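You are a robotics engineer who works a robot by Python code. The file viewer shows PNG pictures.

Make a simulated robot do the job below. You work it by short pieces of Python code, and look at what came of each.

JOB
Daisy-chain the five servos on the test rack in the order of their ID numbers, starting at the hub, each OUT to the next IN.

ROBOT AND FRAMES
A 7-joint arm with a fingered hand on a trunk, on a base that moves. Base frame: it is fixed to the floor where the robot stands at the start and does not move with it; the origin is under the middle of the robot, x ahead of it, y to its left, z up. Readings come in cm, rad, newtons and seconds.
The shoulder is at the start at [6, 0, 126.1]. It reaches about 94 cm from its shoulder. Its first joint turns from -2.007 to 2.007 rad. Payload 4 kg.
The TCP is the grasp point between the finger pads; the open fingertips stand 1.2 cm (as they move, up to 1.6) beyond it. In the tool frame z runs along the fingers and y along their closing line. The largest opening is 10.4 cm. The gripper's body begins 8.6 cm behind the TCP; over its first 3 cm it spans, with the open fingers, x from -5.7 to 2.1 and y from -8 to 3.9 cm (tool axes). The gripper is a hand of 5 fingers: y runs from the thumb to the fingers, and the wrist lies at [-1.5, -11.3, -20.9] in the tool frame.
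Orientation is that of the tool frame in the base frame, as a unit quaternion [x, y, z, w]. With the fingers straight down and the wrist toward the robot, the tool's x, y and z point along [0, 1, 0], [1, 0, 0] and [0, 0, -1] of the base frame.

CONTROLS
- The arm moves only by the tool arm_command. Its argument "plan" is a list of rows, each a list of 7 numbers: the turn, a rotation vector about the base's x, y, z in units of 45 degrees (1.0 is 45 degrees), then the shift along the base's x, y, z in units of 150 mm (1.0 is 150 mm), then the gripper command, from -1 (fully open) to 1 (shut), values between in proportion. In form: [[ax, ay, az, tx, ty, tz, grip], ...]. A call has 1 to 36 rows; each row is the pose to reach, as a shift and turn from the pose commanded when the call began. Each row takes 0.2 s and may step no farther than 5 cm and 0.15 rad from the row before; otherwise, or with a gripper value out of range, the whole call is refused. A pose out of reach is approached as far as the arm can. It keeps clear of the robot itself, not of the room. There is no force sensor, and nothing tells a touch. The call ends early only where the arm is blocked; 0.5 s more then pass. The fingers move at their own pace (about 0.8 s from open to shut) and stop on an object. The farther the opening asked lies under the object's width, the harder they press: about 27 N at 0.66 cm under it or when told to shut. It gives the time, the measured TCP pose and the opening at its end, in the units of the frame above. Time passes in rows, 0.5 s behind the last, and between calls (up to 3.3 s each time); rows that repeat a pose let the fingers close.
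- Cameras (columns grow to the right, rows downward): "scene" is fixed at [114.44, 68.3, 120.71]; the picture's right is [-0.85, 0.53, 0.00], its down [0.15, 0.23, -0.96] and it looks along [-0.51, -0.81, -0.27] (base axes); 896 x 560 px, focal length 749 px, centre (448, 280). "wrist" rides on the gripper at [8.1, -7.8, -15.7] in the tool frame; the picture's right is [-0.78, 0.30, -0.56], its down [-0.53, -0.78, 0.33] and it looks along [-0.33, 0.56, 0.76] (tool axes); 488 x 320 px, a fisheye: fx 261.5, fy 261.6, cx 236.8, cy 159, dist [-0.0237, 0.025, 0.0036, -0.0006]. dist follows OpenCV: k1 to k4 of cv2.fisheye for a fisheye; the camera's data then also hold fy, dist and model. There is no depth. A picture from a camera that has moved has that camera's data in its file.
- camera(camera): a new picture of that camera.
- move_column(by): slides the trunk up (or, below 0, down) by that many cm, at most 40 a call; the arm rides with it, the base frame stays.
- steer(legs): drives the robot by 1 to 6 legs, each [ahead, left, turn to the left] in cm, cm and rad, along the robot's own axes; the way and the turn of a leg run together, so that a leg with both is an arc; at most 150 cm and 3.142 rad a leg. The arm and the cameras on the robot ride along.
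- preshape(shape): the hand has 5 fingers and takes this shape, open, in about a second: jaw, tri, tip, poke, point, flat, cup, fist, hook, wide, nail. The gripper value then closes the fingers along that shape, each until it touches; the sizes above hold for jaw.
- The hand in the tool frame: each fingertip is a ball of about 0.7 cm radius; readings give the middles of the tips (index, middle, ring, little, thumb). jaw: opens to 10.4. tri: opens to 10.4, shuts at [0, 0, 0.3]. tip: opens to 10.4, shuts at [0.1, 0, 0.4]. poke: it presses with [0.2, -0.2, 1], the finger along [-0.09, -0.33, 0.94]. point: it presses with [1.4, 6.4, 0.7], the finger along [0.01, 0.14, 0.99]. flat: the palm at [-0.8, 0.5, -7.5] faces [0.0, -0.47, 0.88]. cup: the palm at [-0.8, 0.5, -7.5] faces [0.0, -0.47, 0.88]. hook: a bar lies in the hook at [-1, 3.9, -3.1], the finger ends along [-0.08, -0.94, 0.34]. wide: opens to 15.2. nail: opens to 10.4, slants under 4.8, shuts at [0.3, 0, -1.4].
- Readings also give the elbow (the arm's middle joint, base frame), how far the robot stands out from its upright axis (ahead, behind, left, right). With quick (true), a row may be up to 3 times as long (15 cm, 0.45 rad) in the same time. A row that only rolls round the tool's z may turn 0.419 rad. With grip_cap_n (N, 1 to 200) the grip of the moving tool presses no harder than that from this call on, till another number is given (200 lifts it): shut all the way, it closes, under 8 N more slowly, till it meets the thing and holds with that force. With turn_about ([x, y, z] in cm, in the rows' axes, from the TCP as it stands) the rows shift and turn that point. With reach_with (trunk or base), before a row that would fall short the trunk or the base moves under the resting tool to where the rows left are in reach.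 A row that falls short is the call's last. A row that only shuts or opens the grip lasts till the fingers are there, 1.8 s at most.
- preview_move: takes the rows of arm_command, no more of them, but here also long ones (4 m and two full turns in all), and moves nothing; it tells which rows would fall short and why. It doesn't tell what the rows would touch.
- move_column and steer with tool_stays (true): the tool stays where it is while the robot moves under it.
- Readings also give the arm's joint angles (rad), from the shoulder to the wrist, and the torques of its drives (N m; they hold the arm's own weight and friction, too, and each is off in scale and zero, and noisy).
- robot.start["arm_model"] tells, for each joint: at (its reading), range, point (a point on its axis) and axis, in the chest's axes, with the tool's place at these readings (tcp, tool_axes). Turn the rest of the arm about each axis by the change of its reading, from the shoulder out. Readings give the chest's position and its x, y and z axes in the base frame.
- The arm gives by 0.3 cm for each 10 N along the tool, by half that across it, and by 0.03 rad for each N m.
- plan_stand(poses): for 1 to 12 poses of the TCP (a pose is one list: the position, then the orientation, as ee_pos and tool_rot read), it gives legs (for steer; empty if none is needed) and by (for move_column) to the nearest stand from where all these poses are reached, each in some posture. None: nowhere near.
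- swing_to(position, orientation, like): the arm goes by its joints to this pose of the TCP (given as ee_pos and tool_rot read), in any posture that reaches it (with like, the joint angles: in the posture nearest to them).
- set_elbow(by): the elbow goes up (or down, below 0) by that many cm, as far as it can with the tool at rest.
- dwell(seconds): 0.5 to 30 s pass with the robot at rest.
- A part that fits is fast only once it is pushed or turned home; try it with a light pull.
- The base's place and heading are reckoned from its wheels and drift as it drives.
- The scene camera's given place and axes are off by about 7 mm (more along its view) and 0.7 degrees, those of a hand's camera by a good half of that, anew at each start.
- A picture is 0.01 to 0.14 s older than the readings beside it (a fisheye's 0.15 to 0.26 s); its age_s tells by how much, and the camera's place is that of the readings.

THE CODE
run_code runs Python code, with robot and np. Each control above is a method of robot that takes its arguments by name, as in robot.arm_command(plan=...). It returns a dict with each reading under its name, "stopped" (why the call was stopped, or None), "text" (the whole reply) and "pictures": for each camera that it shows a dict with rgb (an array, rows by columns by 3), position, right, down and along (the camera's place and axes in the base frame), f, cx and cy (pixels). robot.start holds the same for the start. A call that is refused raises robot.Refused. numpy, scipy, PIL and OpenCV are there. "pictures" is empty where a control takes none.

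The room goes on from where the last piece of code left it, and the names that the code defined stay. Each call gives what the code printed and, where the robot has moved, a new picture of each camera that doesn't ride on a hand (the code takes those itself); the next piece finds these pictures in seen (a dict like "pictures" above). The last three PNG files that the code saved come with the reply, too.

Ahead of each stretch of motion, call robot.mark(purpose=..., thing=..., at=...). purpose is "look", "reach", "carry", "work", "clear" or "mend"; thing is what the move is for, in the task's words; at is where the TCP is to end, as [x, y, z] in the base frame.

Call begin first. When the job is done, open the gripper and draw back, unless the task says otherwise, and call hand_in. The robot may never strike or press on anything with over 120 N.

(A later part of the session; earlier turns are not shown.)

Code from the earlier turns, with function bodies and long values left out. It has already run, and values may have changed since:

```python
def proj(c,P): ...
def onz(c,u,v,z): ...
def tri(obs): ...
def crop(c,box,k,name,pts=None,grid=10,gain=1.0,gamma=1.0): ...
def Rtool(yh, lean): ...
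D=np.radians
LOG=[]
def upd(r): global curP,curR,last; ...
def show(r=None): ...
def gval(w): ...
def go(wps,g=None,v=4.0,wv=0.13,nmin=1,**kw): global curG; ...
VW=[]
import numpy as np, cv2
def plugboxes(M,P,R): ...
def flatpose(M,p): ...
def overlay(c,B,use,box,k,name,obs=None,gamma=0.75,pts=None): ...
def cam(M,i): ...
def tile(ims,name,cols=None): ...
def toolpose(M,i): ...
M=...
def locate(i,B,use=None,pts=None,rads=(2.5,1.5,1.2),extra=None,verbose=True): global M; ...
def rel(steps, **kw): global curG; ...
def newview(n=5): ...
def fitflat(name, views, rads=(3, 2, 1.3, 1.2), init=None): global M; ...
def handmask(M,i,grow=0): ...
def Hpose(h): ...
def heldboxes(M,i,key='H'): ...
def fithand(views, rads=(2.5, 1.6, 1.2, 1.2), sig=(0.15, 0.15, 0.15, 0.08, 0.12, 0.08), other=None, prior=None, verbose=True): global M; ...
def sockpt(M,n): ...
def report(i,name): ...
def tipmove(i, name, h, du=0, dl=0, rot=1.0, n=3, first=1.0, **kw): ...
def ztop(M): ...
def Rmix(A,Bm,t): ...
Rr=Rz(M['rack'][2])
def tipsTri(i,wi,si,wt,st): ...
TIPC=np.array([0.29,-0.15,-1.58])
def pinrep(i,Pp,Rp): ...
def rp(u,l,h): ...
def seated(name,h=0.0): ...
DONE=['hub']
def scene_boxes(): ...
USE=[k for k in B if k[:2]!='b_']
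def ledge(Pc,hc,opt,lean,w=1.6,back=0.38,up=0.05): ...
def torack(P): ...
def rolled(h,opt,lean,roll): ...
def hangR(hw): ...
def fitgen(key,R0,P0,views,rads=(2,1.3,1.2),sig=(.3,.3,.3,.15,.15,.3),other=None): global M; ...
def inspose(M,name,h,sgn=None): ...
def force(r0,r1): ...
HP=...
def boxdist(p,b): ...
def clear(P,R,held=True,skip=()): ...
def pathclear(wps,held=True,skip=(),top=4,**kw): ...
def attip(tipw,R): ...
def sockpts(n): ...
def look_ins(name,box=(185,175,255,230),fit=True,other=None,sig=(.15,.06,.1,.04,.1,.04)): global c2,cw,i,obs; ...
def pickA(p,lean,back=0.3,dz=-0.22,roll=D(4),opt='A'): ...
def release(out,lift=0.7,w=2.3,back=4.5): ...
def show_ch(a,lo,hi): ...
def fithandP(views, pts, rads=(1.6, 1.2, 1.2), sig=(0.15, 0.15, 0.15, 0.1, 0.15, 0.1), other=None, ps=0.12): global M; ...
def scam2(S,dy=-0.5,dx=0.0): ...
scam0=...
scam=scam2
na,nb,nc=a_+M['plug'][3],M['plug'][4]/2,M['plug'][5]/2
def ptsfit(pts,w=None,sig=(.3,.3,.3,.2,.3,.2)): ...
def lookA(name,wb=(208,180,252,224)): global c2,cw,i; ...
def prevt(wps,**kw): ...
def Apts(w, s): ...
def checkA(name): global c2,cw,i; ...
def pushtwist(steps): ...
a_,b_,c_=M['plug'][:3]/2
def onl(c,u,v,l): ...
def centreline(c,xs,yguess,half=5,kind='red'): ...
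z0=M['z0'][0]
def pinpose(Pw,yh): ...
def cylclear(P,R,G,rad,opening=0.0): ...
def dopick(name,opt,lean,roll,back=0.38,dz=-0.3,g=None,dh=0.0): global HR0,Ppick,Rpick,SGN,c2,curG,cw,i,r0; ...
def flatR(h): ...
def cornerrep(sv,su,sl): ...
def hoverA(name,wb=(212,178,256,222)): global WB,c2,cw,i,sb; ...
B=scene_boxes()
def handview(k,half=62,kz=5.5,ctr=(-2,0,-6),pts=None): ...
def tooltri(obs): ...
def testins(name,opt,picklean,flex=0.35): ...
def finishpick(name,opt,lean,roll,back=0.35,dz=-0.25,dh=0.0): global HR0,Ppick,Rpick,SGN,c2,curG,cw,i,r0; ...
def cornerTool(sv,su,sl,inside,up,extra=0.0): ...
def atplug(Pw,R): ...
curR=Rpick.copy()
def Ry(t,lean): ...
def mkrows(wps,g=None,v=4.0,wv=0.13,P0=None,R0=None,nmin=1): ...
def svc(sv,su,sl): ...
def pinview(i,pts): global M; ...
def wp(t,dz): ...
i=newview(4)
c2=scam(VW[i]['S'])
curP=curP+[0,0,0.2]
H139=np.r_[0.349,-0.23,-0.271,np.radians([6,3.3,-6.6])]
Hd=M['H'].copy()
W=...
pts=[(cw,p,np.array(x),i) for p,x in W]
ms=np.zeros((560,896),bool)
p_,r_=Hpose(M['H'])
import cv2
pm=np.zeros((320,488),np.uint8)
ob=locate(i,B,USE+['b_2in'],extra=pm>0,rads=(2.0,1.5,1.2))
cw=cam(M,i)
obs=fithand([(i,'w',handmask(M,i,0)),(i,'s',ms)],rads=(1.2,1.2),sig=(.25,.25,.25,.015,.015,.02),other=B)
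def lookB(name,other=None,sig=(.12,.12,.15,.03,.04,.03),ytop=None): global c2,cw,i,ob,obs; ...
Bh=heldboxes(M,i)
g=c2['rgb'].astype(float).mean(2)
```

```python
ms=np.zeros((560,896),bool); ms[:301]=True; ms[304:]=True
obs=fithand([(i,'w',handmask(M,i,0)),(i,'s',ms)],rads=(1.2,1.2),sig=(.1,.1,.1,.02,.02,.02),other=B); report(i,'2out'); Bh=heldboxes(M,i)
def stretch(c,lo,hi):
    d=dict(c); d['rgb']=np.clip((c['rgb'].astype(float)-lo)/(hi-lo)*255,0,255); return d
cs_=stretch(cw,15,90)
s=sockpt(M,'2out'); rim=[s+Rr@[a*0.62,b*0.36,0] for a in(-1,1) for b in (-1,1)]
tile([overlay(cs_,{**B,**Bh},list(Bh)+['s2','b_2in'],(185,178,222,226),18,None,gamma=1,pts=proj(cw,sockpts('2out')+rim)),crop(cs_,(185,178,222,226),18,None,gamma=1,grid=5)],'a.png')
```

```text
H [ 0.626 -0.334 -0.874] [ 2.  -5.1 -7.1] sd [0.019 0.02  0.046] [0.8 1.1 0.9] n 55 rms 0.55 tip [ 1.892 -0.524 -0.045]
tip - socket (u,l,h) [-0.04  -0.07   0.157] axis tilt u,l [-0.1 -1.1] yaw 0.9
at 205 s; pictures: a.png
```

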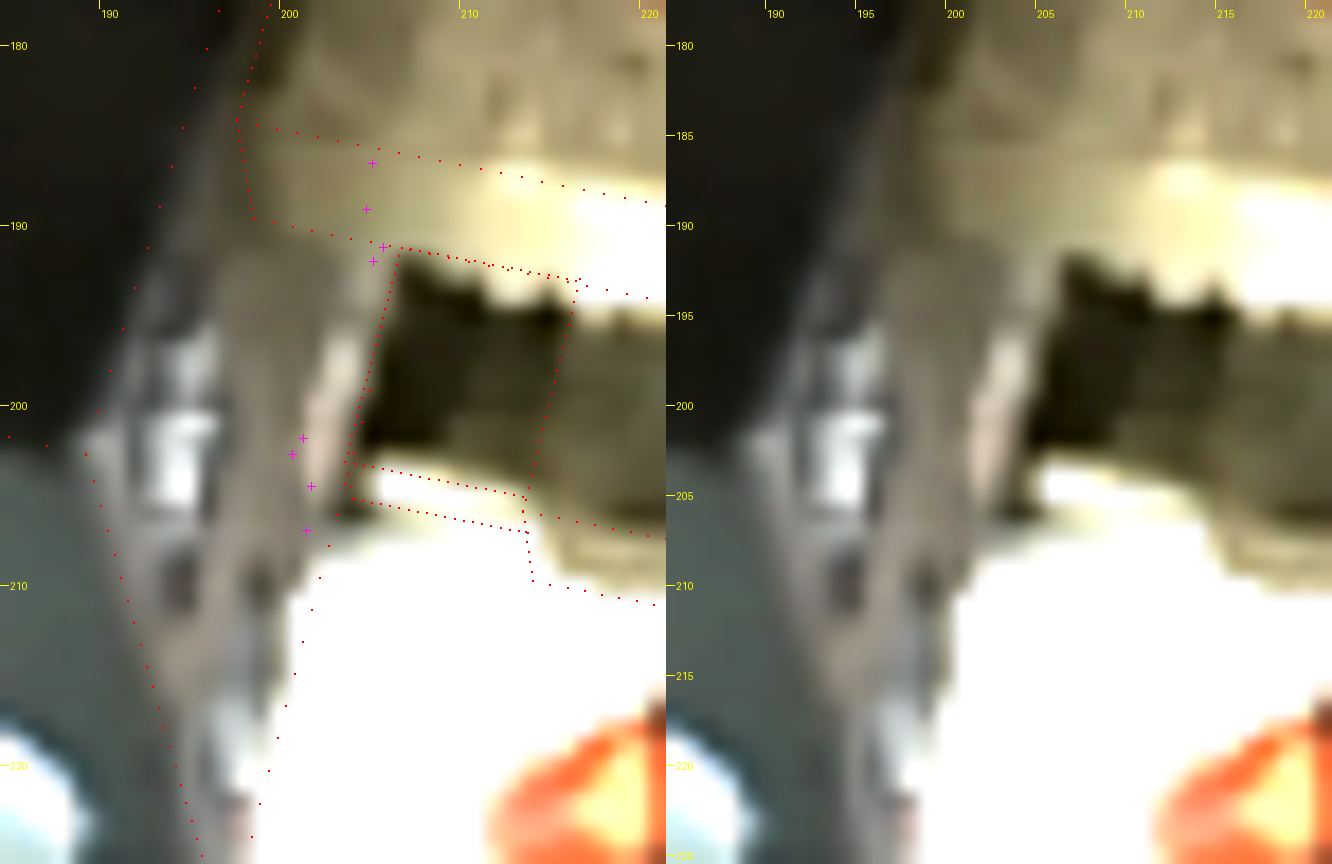

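```python
robot.mark(purpose='work',thing='push the red plug into ID2 OUT',at=[float(x) for x in inspose(M,'2out',-0.72)[0]])
r0=LOG[-1]
d=Rr@[0.03,0.09,0]
r=rel([(d+[0,0,-0.08],None,None),(d+[0,0,-0.4],None,None),(d+[0,0,-0.7],None,None),(d+[0,0,-0.95],None,None)])
print(force(r0,LOG[-1]))
lookB('2out',['b_2in']); Bh=heldboxes(M,i)
tile([overlay(cw,{**B,**Bh},list(Bh)+['s2','b_2in'],(190,175,250,225),13,None,gamma=0.6,pts=proj(cw,sockpts('2out'))),crop(cw,(190,175,250,225),13,None,gamma=0.6,grid=5)],'a.png')
tile([overlay(c2,{**Bh,'b':B['b_2in']},list(Bh)+['b'],(295,290,327,322),20,None,gamma=0.6),overlay(c2,{'s':seated('2out'),'b':B['b_2in']},['s','b'],(295,290,327,322),20,None,gamma=0.6)],'b.png')
```

```text
t 205.8 stopped None pos [80.24, -23.05, 89.78] rot [0.728, 0.482, -0.362, 0.325] w 0.23 tips [0.32, 0.8, -1.22] [0.03, -1.28, -1.45]
  q [-0.45, 1.78, -1.091, 1.04, -0.281, 0.487, 0.902] tau [-1.34, -17.96, -3.07, -1.81, 0.42, -0.62, 0.23] elbow [48.89, 15.08, 118.08] chest [12.24, 0.17, 125.46]
(array([-1.196, -1.929,  8.687]), np.float64(8.316050484259224))
view 149 n 364 rms 0.85 corr [-0.007 -0.021 -0.056  0.002  0.001 -0.001] tool [ 80.3   -22.989  89.817]
tip - socket (u,l,h) [ 0.004  0.073 -0.461] axis tilt u,l [-0.1 -1.3] yaw 0.7
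at 206 s; pictures: scene, a.png, b.png
```

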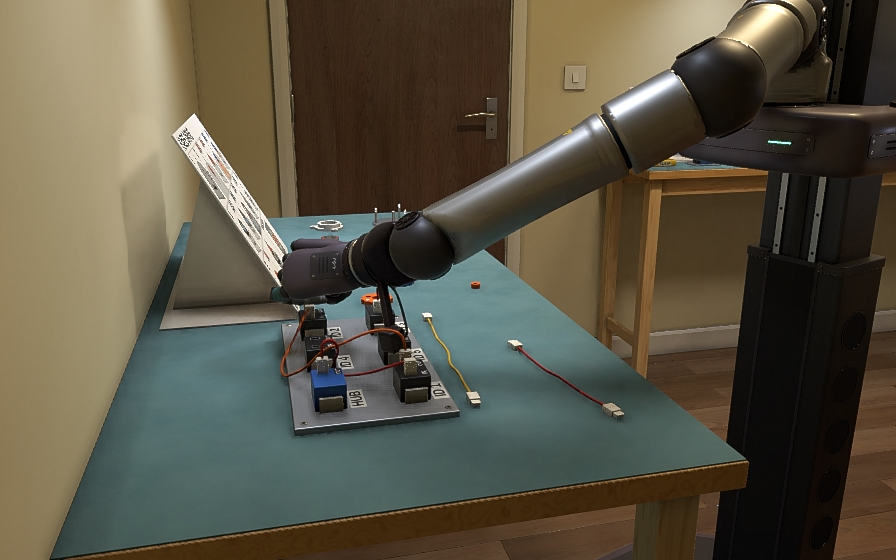

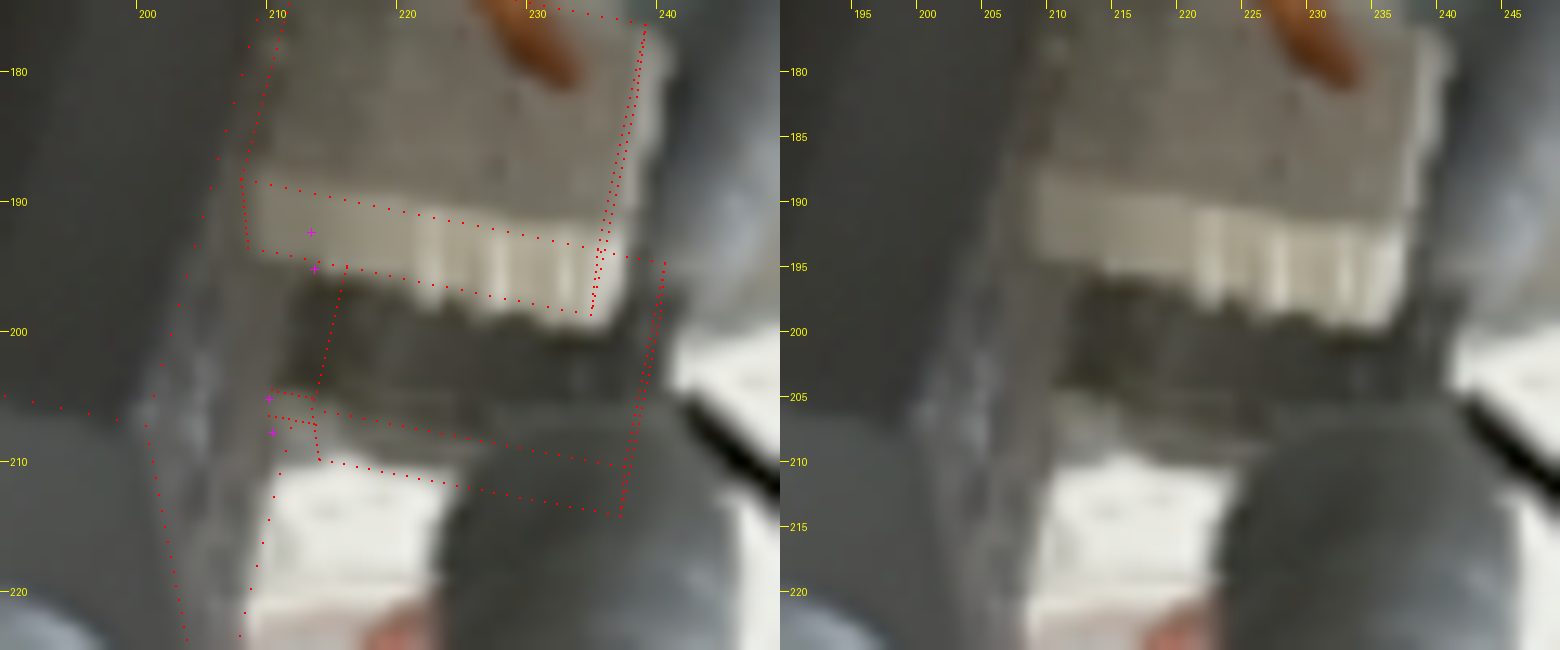

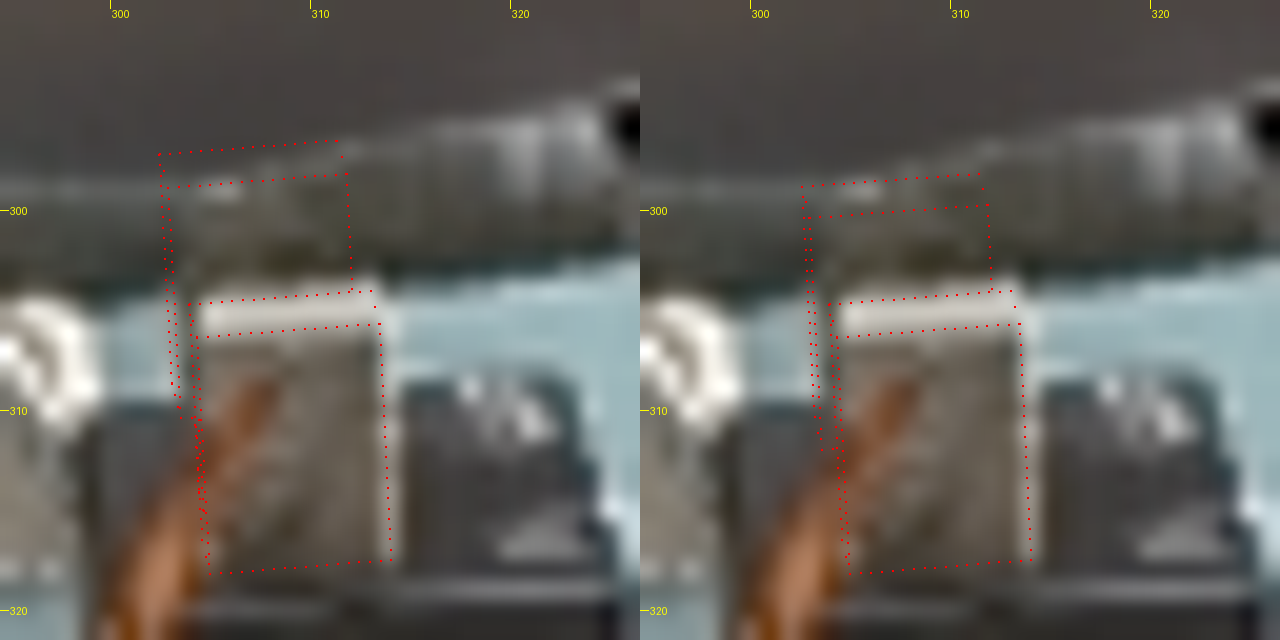

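```python
d=Rr@[0,-0.03,0]
r=rel([(d*0.5+[0,0,-0.25],None,None),(d+[0,0,-0.5],None,None),(d+[0,0,-0.72],None,None)])
print(force(r0,LOG[-1]))
lookB('2out',['b_2in']); Bh=heldboxes(M,i); Bs={**B,'s':seated('2out')}
tile([overlay(cw,Bs,['s','s2','b_2in'],(195,175,255,225),13,None,gamma=0.6,pts=proj(cw,sockpts('2out'))),crop(cw,(195,175,255,225),13,None,gamma=0.6,grid=5)],'a.png')
tile([crop(c2,(295,290,327,322),20,None,gamma=0.6),overlay(c2,{'s':seated('2out'),'b':B['b_2in']},['s','b'],(295,290,327,322),20,None,gamma=0.6)],'b.png')
```

```text
t 206.7 stopped None pos [80.19, -23.12, 89.47] rot [0.728, 0.482, -0.362, 0.325] w 0.23 tips [0.32, 0.8, -1.22] [0.03, -1.28, -1.45]
  q [-0.447, 1.791, -1.093, 1.028, -0.279, 0.492, 0.909] tau [-1.05, -16.2, -1.83, -1.97, 0.82, -1.07, 0.25] elbow [48.87, 14.84, 117.62] chest [12.19, 0.17, 125.46]
(array([-1.986, -1.043, 12.438]), np.float64(11.599781284629287))
view 151 n 322 rms 0.8 corr [-0.009 -0.04  -0.074  0.002  0.001 -0.003] tool [ 80.277 -23.008  89.426]
tip - socket (u,l,h) [-0.013  0.047 -0.852] axis tilt u,l [-0.2 -1.3] yaw 0.7
at 207 s; pictures: scene, a.png, b.png
```

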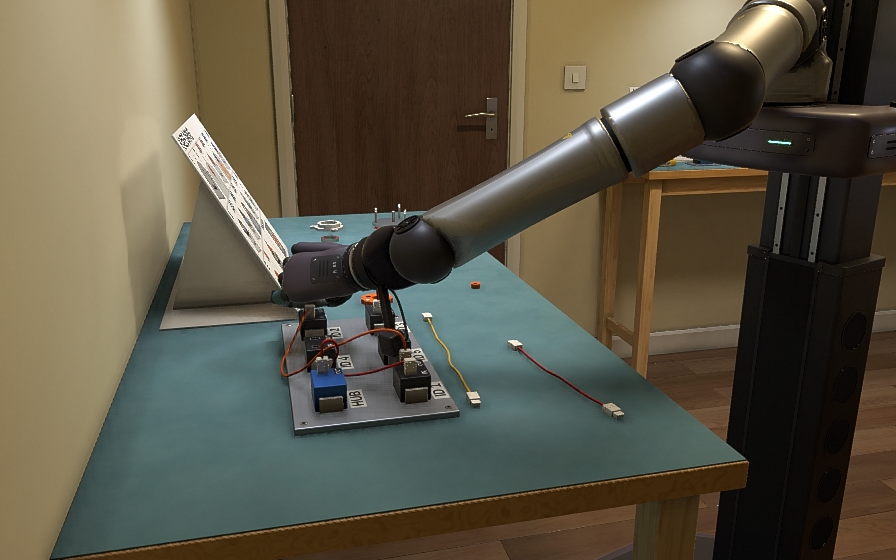

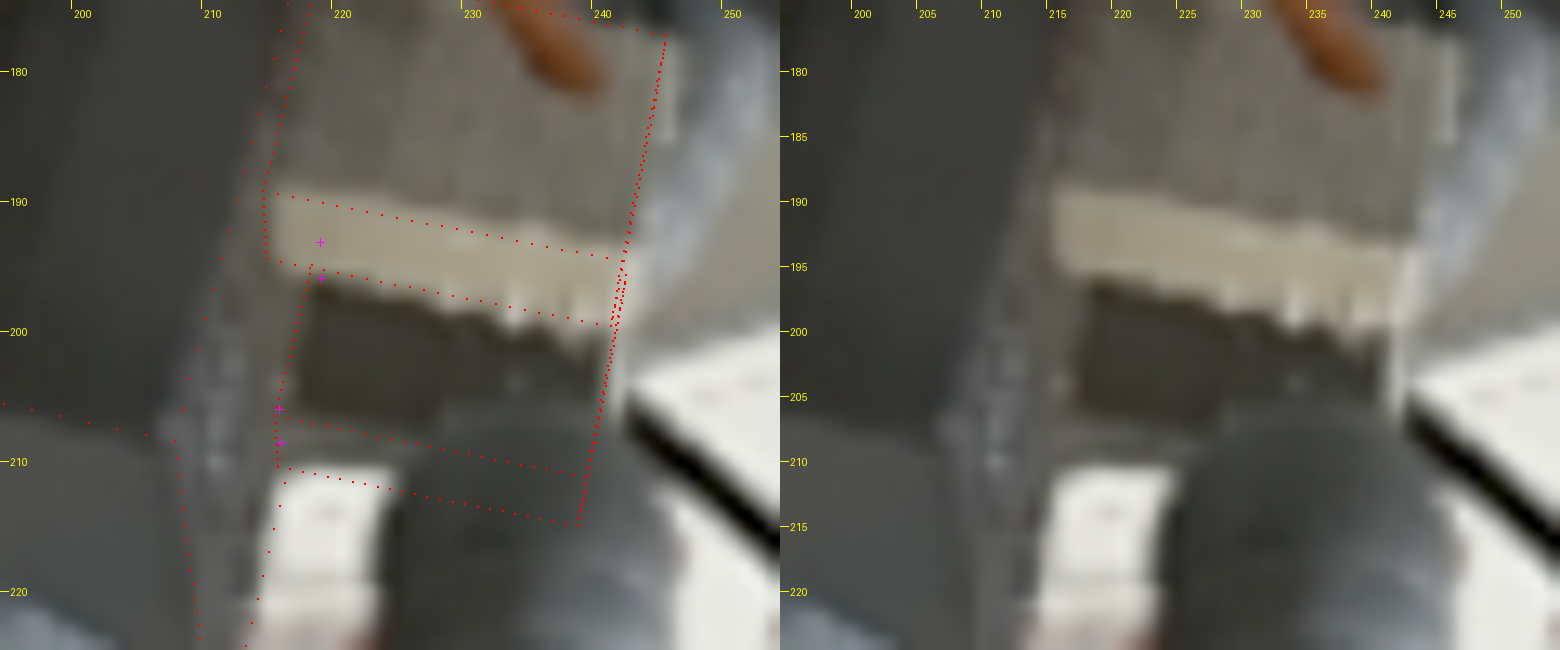

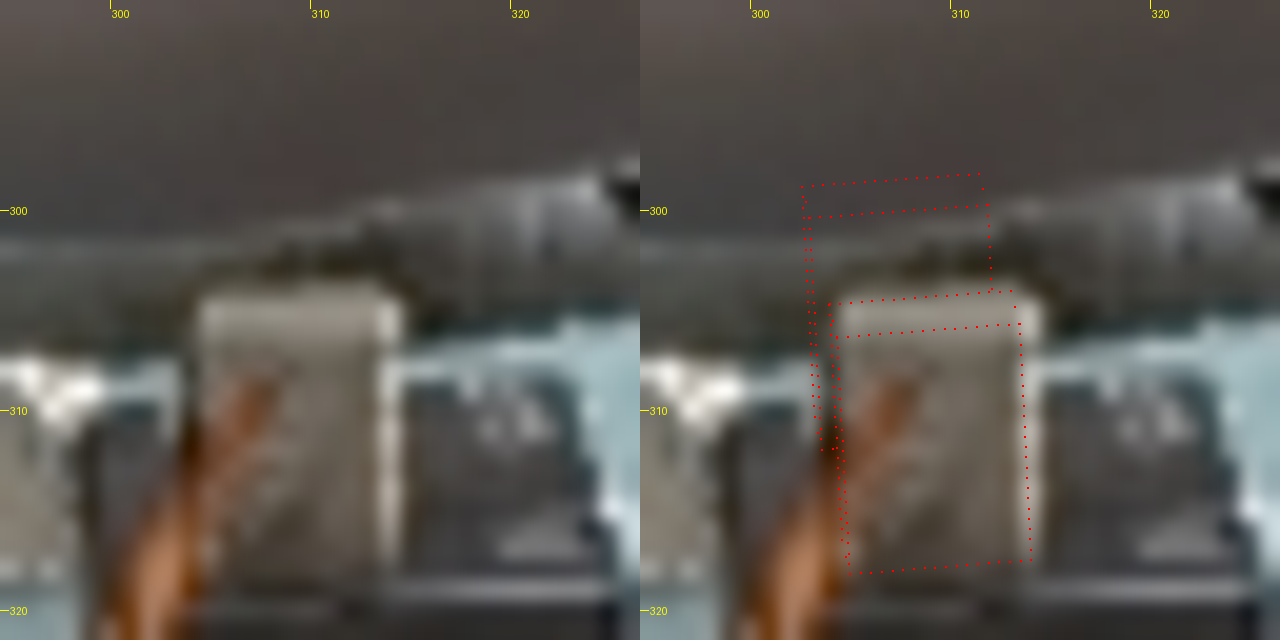

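```python
r=rel([([0,0,-0.15],None,None),([0,0,-0.3],None,None)])
print(force(r0,LOG[-1]))
i=newview(2); i=newview(4); cw=cam(M,i); crop(cw,(195,175,255,225),13,'a.png',gamma=0.6,grid=5)
DONE.append('2out'); B=scene_boxes()
Rn=Rtool(M['rack'][2],-D(46)); Pn=rp(2.5,-6.5,11.0)
robot.mark(purpose='clear',thing='red plug in ID2 OUT',at=[float(x) for x in Pn])
P0=curP.copy(); R0=curR.copy()
rows=[np.r_[0,0,0,np.array(s)/15,g].tolist() for s,g in [([0,0,0.5],1.0),([0,0,0.7],gval(1.5)),([0,0,0.8],gval(2.3))]]
r=robot.arm_command(plan=rows); curG=gval(2.3); upd(r); show()
wps=[(curP+Rr@[0,0.5,1.0],curR,1.0),(curP+Rr@[0,1.8,2.8],Rmix(curR,Rn,0.4),2.0),(Pn,Rn,3.0)]
pathclear(wps,held=False)
r=go(wps)
i=newview(2); i=newview(4); ob=locate(i,B,USE); cw=cam(M,i); c2=scam(VW[i]['S'])
tile([crop(cw,(0,0,488,320),2,None,grid=50,gamma=0.7),crop(c2,(260,240,560,440),3.2,None,grid=50)],'c.png')
tile([overlay(cw,B,['b_2in','b_2out','b_3in'],tuple(int(x) for x in np.r_[proj(cw,sockpt(M,'2out'))[0]-[30,35],proj(cw,sockpt(M,'2out'))[0]+[40,25]]),11,None,gamma=0.6),overlay(c2,B,['b_2in','b_2out'],(295,290,327,322),20,None,gamma=0.6)],'b.png')
```

```text
t 207.4 stopped None pos [80.1, -23.18, 89.25] rot [0.729, 0.482, -0.362, 0.325] w 0.22 tips [0.32, 0.8, -1.22] [-0.08, -1.31, -1.55]
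  q [-0.442, 1.798, -1.093, 1.018, -0.279, 0.496, 0.913] tau [-1.05, -14.59, 0.18, -2.57, 1.15, -2.12, 0.44] elbow [48.94, 14.48, 117.42] chest [12.15, 0.16, 125.39]
(array([-3.896, -0.41 , 17.492]), np.float64(15.674369794021008))
t 208.6 stopped None pos [80.19, -23.02, 89.43] rot [0.728, 0.484, -0.363, 0.322] w 2.69 tips [0.19, 1.96, -1.31] [0.08, -2.25, -1.53]
  q [-0.449, 1.784, -1.087, 1.035, -0.279, 0.489, 0.901] tau [-0.35, -21.11, -7.78, -0.36, -0.43, 0.52, 0.0] elbow [48.96, 14.77, 117.94] chest [12.39, 0.21, 125.31]
rows 5 [('thumb', (-0.0, 'b_2out', 1)), ('idx', (0.1, 'b_2out', 1)), ('dip', (1.6, 'b_2out', 1)), ('cam', (1.6, 's1', 1)), ('mdip', (1.6, 'b_2in', 1)), ('tip', (1.9, 's2', 1))]
t 210.2 stopped None pos [79.78, -16.35, 95.9] rot [0.745, 0.54, -0.315, 0.231] w 2.33 tips [0.27, 1.83, -1.3] [0.17, -2.03, -1.47]
  q [-0.496, 1.417, -0.885, 1.255, -0.265, 0.412, 0.654] tau [-0.23, -21.7, -7.04, -3.11, -0.34, 0.19, 0.0] elbow [48.6, 16.66, 130.74] chest [12.39, 0.22, 125.32]
  rows 5 err [ 0.15 -0.12 -0.2 ] [-0.08 -0.22 -0.16]
view 155 n 605 rms 0.88 corr [-0.125 -0.062 -0.03   0.002  0.007 -0.001] tool [ 79.816 -16.291  95.868]
at 210 s; pictures: scene, a.png, c.png, b.png
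```

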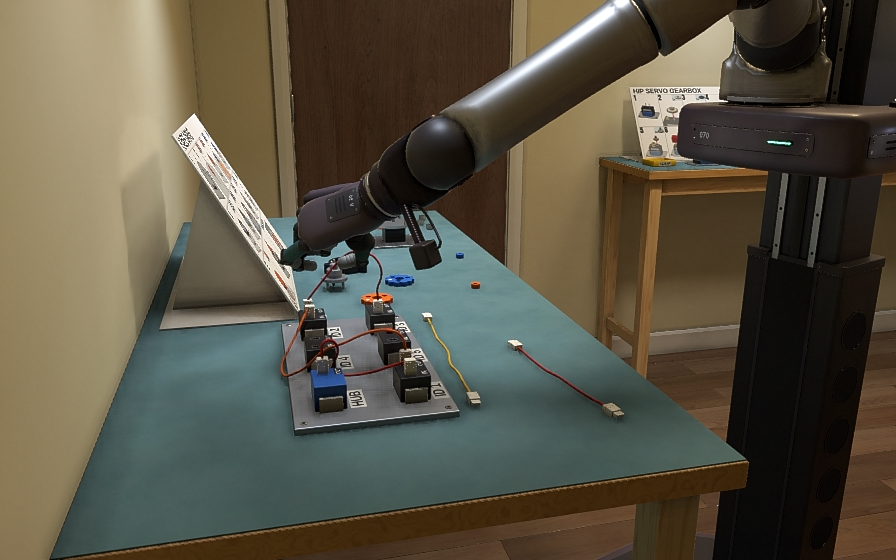

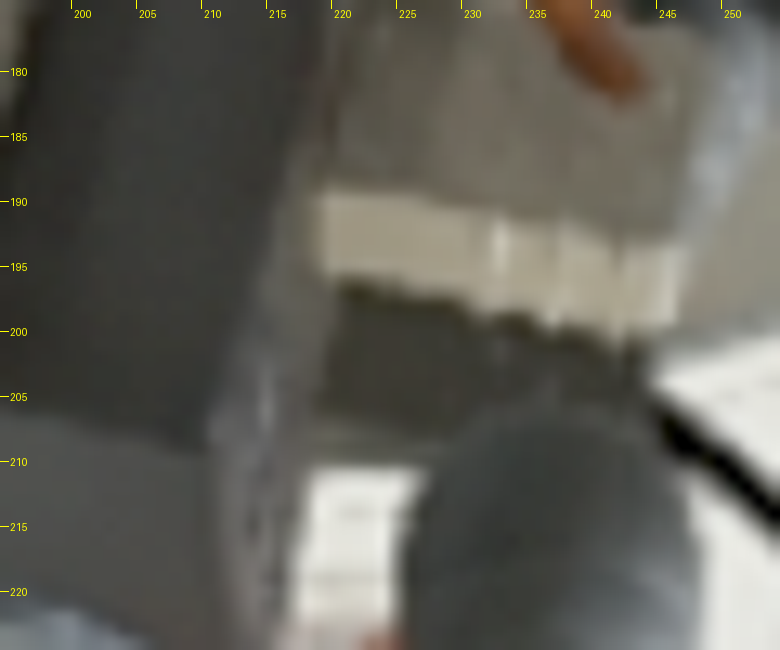

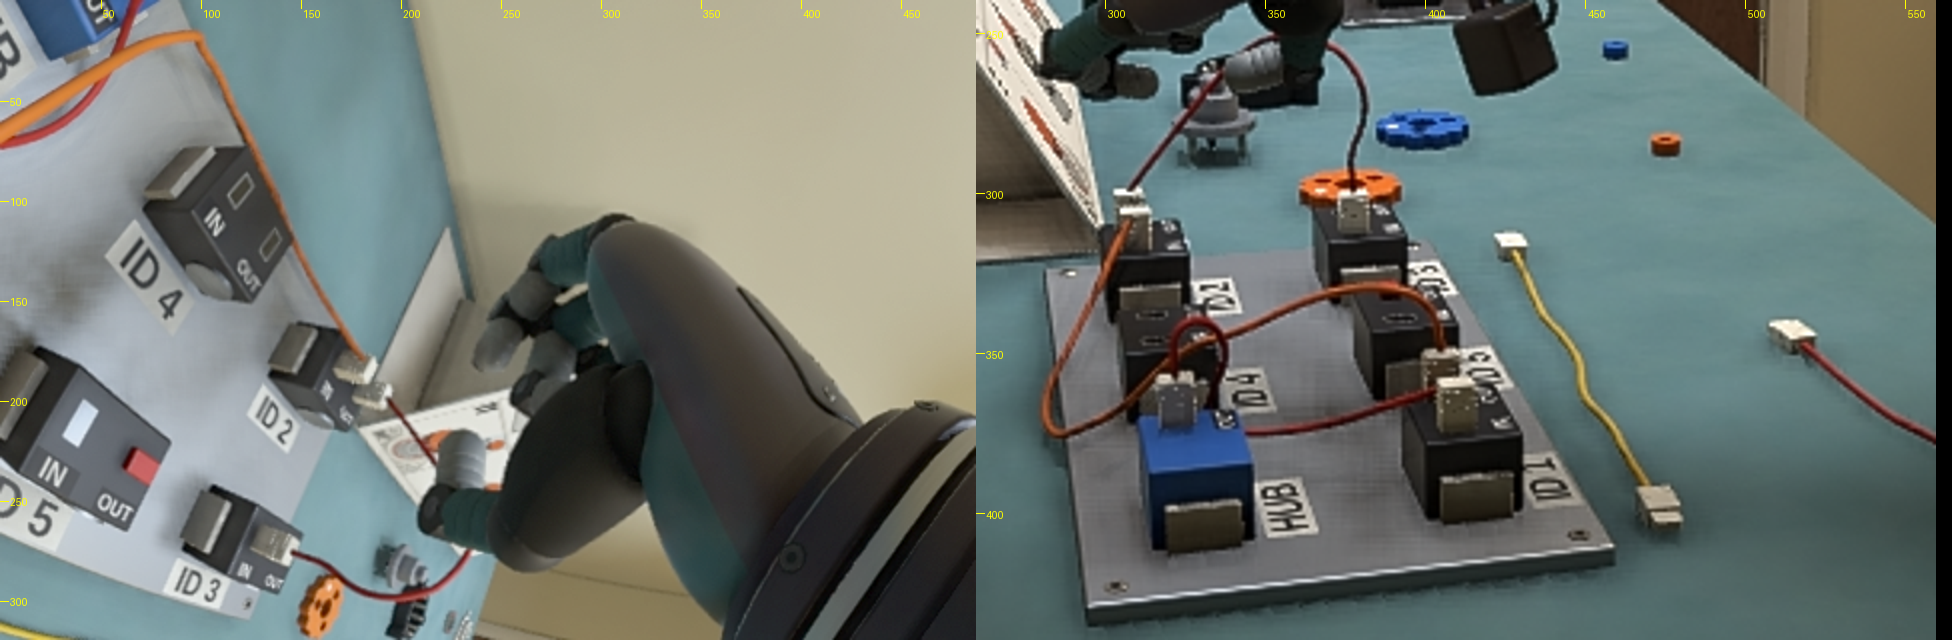

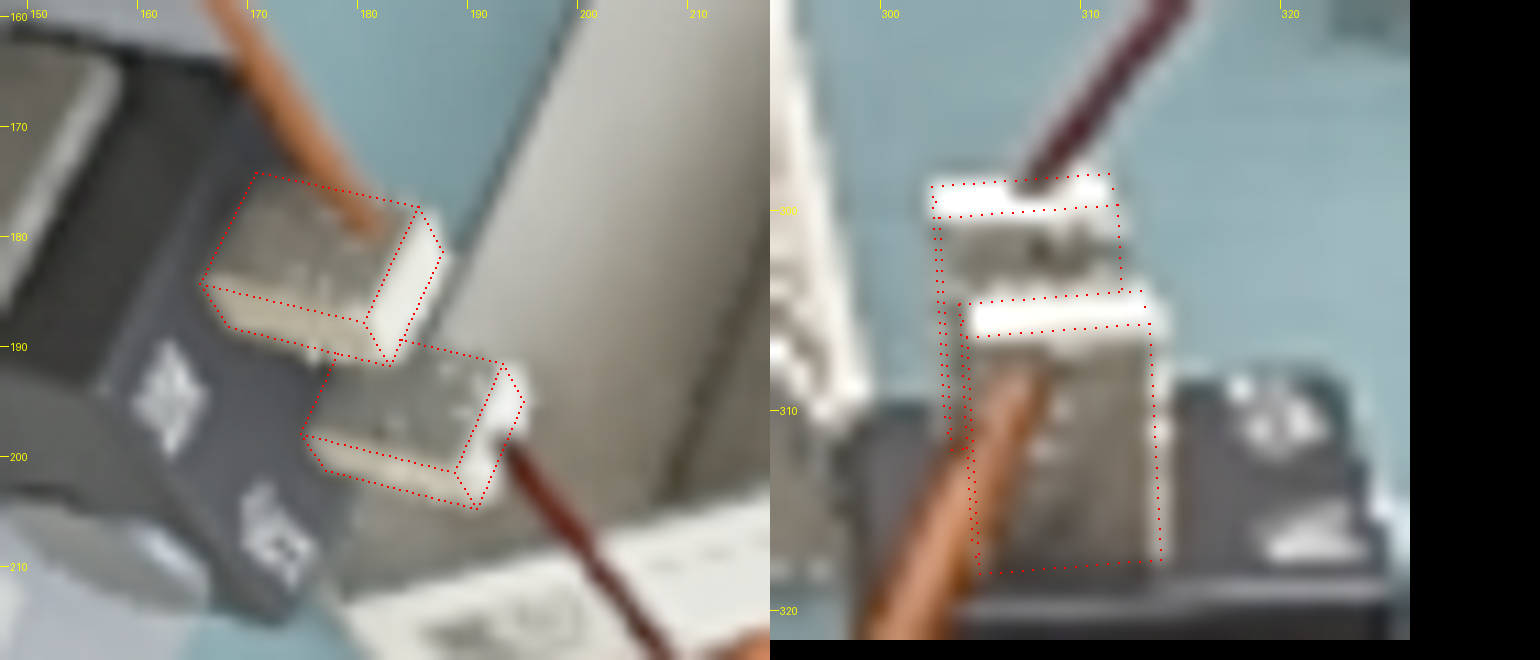

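```python
print(M['pYr'],M['pYl'],M['pBr'],M['pBl'])
c0=scam0(VW[i]['S'])
ims=[]
for n in ('Yr','Yl','Br','Bl'):
    Bf=dict(zip(('bF','nF'),plugboxes(M,*flatpose(M,M['p'+n])))); b=proj(c0,Bf['bF'][0])[0]
    ims.append(overlay(c0,Bf,list(Bf),(int(b[0]-20),int(b[1]-15),int(b[0]+20),int(b[1]+15)),16,None,gamma=.8))
tile(ims,'a.png',cols=2)
# red arch: epipolar match
from scipy.interpolate import interp1d
def poly(pts,n=200):
    p=np.array(pts,float); s=np.r_[0,np.cumsum(np.linalg.norm(np.diff(p,axis=0),axis=1))]; return interp1d(s,p,axis=0,kind='quadratic')(np.linspace(0,s[-1],n))
ws=poly([(145,276),(160,283),(177,294),(197,299),(217,293),(230,283),(236,275)])
for px in [(377.5,295),(378,285),(381,273),(378,261),(370,253)]:
    best=None
    for w_ in ws:
        X=tri([(c2,*px),(cw,*w_)]) if False else None
        break
crop(c2,(295,240,400,320),9,'b.png',gamma=0.7)
```

```text
[ 63.325 -19.591  -2.093] [72.816  6.132  1.233] [59.322 -4.028 -1.726] [62.06  16.234  1.419]
at 210 s; pictures: a.png, b.png
```

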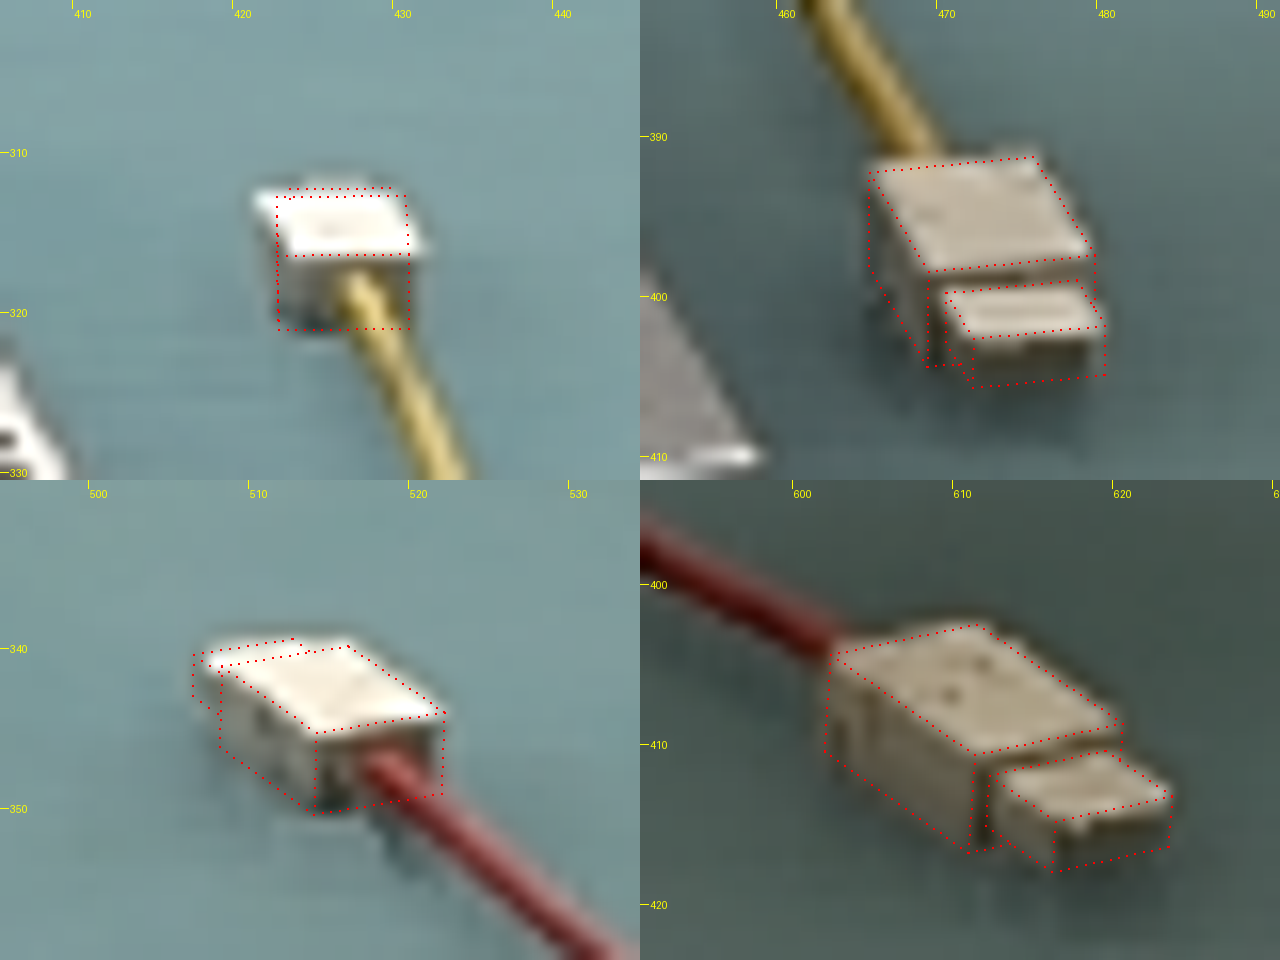

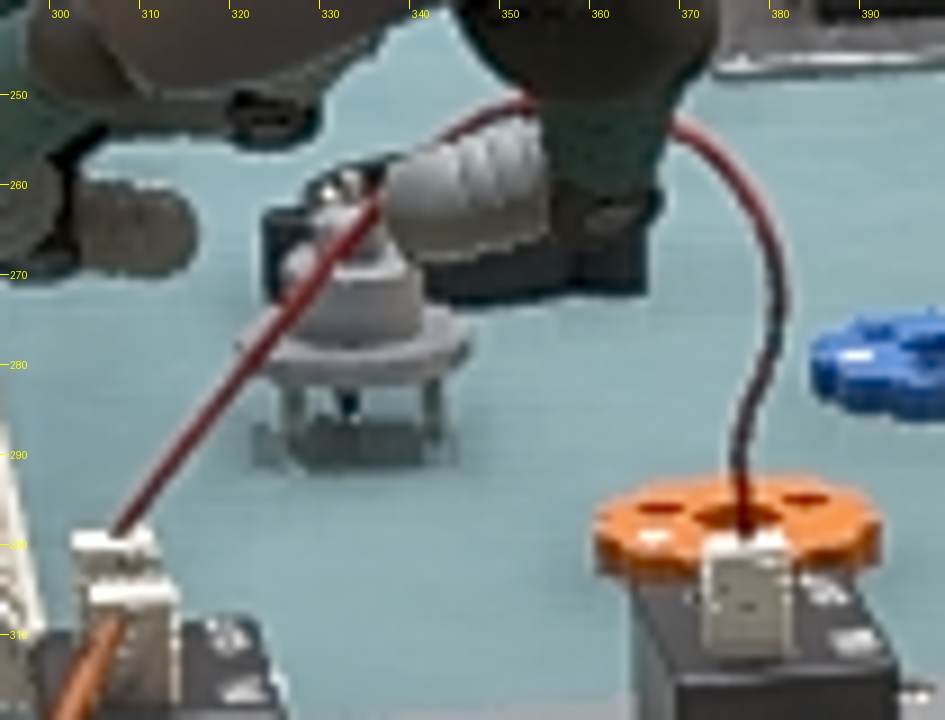

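```python
o=fitflat('Yr',[(c0,None)],init=[63.3,-19.6,D(-108)],rads=(1.5,1.2,1.2))
o=fitflat('Br',[(c0,None)],rads=(1.5,1.2,1.2))
Bf=dict(zip(('bF','nF'),plugboxes(M,*flatpose(M,M['pYr'])))); b=proj(c0,Bf['bF'][0])[0]
overlay(c0,Bf,list(Bf),(int(b[0]-20),int(b[1]-15),int(b[0]+20),int(b[1]+15)),16,'a.png',gamma=.8)
for px in [(377,295),(377.5,285),(381.2,273),(378,261),(370,253.5)]:
    res=[tri([(c2,*px),(cw,*w_)]) for w_ in ws]; k=np.argmin([np.abs(np.array(r_[1])).sum() for r_ in res]); print(px,ws[k].round(),torack(res[k][0]).round(1),res[k][1])
# yellow cable on the table
for px in [(432,329),(436,337),(446,351),(449,363),(458,374),(468,390)]:
    X=onz(c0,*px,z0+0.15); print(X.round(1),torack(X).round(1))
for L in (36,40,45): testins('3out','A',D(L))
```

```text
Yr [ 63.311 -19.585  -2.102] -120.4 sd [0.044 0.048 0.077] n 22 rms 0.8
Br [59.37  -4.069 -1.656] -94.9 sd [0.028 0.039 0.038] n 35 rms 1.19
(377, 295) [152. 279.] [-4.1 -9.6  5.7] [array([-0.1,  0.1]), array([-0. ,  0.1])]
(377.5, 285) [166. 287.] [ -4.2 -10.1   6.9] [array([-0.1,  0.1]), array([0. , 0.1])]
(381.2, 273) [180. 296.] [-4.5 -8.4  9. ] [array([-0. ,  0.1]), array([0.1, 0.1])]
(378, 261) [203. 298.] [-4.1 -8.4 10.7] [array([-0.1,  0. ]), array([-0.1,  0.1])]
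(370, 253.5) [222. 290.] [-3.1 -8.5 11.7] [array([-0.1, -0. ]), array([-0.1,  0. ])]
[ 65.  -15.4  85.3] [-11.7 -10.1   0.2]
[ 66.2 -12.4  85.3] [-11.5  -7.    0.2]
[67.7 -7.4 85.3] [-11.5  -1.8   0.2]
[69.5 -3.9 85.3] [-10.9   2.1   0.2]
[70.4 -0.5 85.3] [-11.1   5.6   0.2]
[71.9  3.8 85.3] [-11.   10.2   0.2]
3out A insert lean 54 [('mdip', 0.8, 's3'), ('dip', 1.1, 's3'), ('lpip', 1.4, 'plate'), ('tip', 1.4, 's3'), ('rpip', 1.5, 'plate')]
3out A insert lean 50 [('mdip', 0.9, 's3'), ('dip', 1.1, 's3'), ('tip', 1.5, 's3'), ('rpip', 1.7, 'plate'), ('lpip', 1.8, 'plate')]
3out A insert lean 45 [('mdip', 1.0, 's3'), ('dip', 1.1, 's3'), ('tip', 1.5, 's3'), ('mpip', 2.0, 's3'), ('rdip', 2.1, 's3')]
at 210 s; pictures: a.png
```

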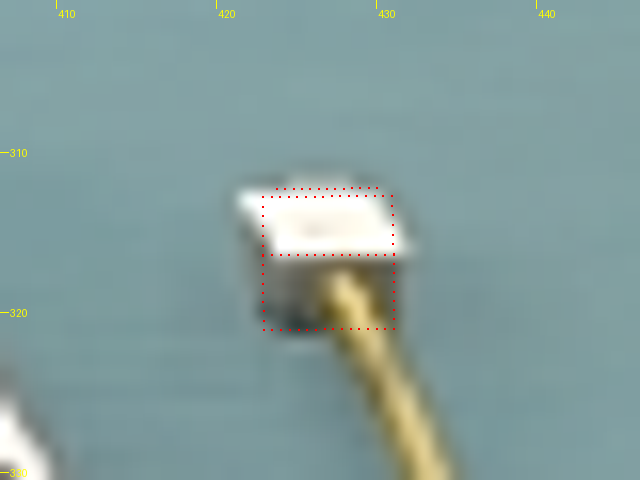

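```python
M['pYr']=np.array([63.33,-19.6,D(-110)])
HP0=dict(HP); HPo=dict(HP); HPo['idx']=([0.27,1.9,-1.35],0.75); HPo['dip']=([0.5,3.6,-1.5],0.8); HPo['pip']=([1.0,5.0,-3.7],0.9); HPo['thumb']=([0.2,-2.0,-1.5],0.8); HPo['tip']=([0.3,-4.5,-2.9],0.9)
def clr(P,R,open_=False,held=False,skip=(),n=6):
    global HP
    HP=HPo if open_ else HP0
    o=clear(P,R,held=held,skip=skip); HP=HP0
    return [(k,round(float(v[0]),1),v[1]) for k,v in sorted(o.items(),key=lambda kv:kv[1][0])[:n]]
for L in (32,36,40):
  for dh in (0,-8):
    Pp,Rp=pickA(M['pYr']+[0,0,D(dh)],D(L),back=0.35,dz=-0.3,roll=D(3.5),opt='A'); print(L,dh,clr(Pp,Rp,True,skip=('idx','thumb')))
# check the open hand model against this picture
Pt,Rt=toolpose(M,i); pw=[Pt+Rt@np.array(HPo[k][0]) for k in ('idx','dip','pip','thumb','tip','imcp')]
tile([crop(cw,(190,90,340,290),4,None,gamma=0.7,pts=proj(cw,pw)),crop(c2,(265,205,385,285),7,None,gamma=0.6,pts=proj(c2,pw))],'a.png')
```

```text
32 0 [('dip', -1.0, 'plate'), ('pip', -0.2, 's3'), ('tip', 0.3, 'table'), ('mpip', 1.4, 'plate'), ('mdip', 1.7, 'table'), ('tmp', 2.3, 'table')]
32 -8 [('dip', -1.0, 'plate'), ('pip', 0.0, 's3'), ('tip', 0.3, 'table'), ('mpip', 1.5, 'plate'), ('mdip', 1.7, 'table'), ('imcp', 2.1, 's3')]
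36 0 [('dip', -1.0, 'plate'), ('pip', -0.2, 's3'), ('tip', 0.3, 'table'), ('mpip', 1.5, 'plate'), ('mdip', 1.7, 'table'), ('tmp', 2.1, 'table')]
36 -8 [('dip', -1.0, 'plate'), ('pip', -0.1, 's3'), ('tip', 0.3, 'table'), ('mpip', 1.5, 'plate'), ('mdip', 1.7, 'table'), ('imcp', 1.8, 's3')]
40 0 [('dip', -1.0, 'plate'), ('pip', -0.2, 's3'), ('tip', 0.2, 'table'), ('mpip', 1.5, 'plate'), ('mdip', 1.6, 'table'), ('tmp', 1.9, 'table')]
40 -8 [('dip', -1.0, 'plate'), ('pip', -0.1, 's3'), ('tip', 0.2, 'table'), ('mpip', 1.5, 'plate'), ('imcp', 1.6, 's3'), ('mdip', 1.6, 'table')]
at 210 s; pictures: a.png
```

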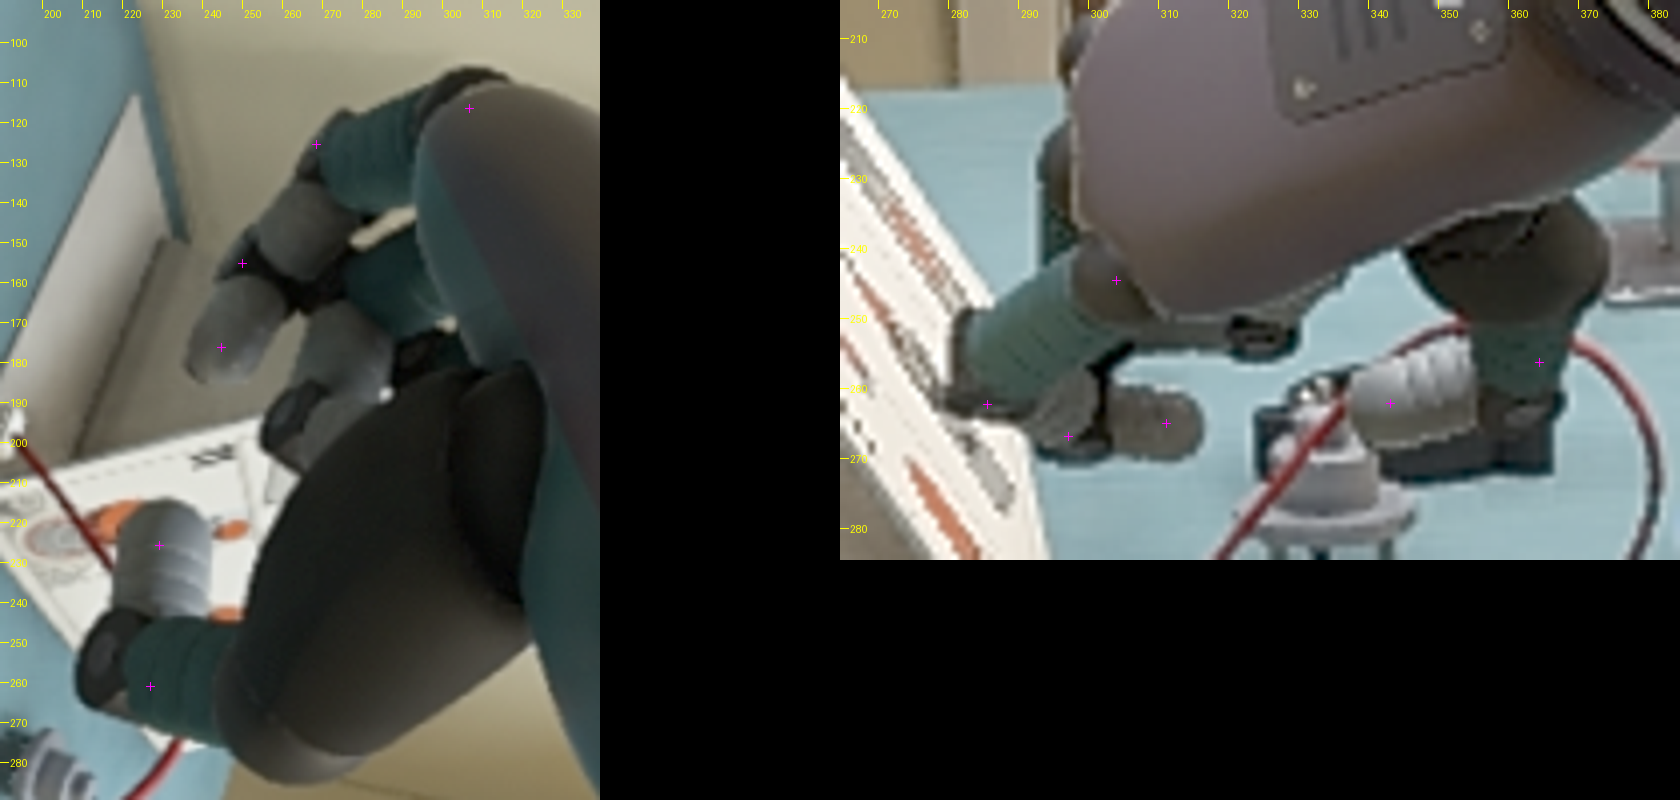

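```python
Pt,Rt=toolpose(M,i)
for nm,s_,w_ in [('tip',(311,264.7),(245,176)),('dip',(297.5,266),(255,159)),('pip',(286,257),(273,127))]:
    X,e=tri([(c2,*s_),(cw,*w_)]); print(nm,(Rt.T@(X-Pt)).round(2),e)
print(M['plate'])
LEAN=D(38); ROLL=D(4)
Pp,Rp=pickA(M['pYr'],LEAN,back=0.35,dz=-0.3,roll=ROLL,opt='A'); Ph=Pp+Rr@[-0.35,0,0]+[0,0,2.6]
wps=[(rp(-7,-6.3,10.3),Rmix(curR,Rp,0.5),4.0),(rp(-12.3,-10.5,7.2),Rp,3.5),(Ph+[0,0,1.2],Rp,2.5),(Ph,Rp,1.2)]
HP=HPo; pathclear(wps,held=False); HP=HP0; print(prevt(wps))
robot.mark(purpose='reach',thing='right plug of the yellow cable',at=[float(x) for x in Pp])
r=go(wps,g=gval(2.0))
i=newview(2); i=newview(6); ob=locate(i,B,USE); cw=cam(M,i); c2=scam0(VW[i]['S'])
Bf=dict(zip(('bF','nF'),plugboxes(M,*flatpose(M,M['pYr']))))
tile([overlay(cw,{**B,**Bf},USE+list(Bf),(0,0,330,320),3,None,gamma=0.7,obs=ob),overlay(cw,Bf,list(Bf),(165,160,245,230),12,None,gamma=0.7)],'a.png')
```

```text
tip [ 0.26  1.92 -1.38] [array([-0. ,  0.2]), array([0.2, 0.1])]
dip [ 0.18  3.55 -1.47] [array([-0.1, -1.3]), array([-2.1, -0.6])]
pip [ 0.63  4.92 -4.  ] [array([0. , 1.2]), array([2. , 0.7])]
[16.802 31.772  0.657]
rows 9 [('pip', (0.6, 's3', 9)), ('dip', (1.6, 'plate', 9)), ('thumb', (2.0, 'table', 9)), ('idx', (2.2, 'table', 9)), ('tip', (2.8, 'table', 9)), ('mpip', (3.1, 's3', 9))]
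(9, 'every row is in reach')
t 212.4 stopped None pos [62.78, -20.19, 87.04] rot [0.78, 0.533, -0.25, 0.211] w 2.03 tips [0.26, 1.64, -1.24] [0.28, -1.76, -1.52]
  q [-0.702, 1.653, -0.956, 1.813, -0.148, -0.185, 0.995] tau [-0.66, -15.62, -7.5, 1.25, 0.38, 0.2, 0.05] elbow [44.53, 22.67, 122.66] chest [12.18, 0.3, 125.51]
  rows 9 err [-0.14  0.18  0.01] [ 0.09  0.4  -0.07]
view 157 n 226 rms 0.84 corr [ 0.163 -0.05  -0.114  0.001  0.    -0.001] tool [ 62.858 -20.183  87.251]
at 212 s; pictures: scene, a.png
```

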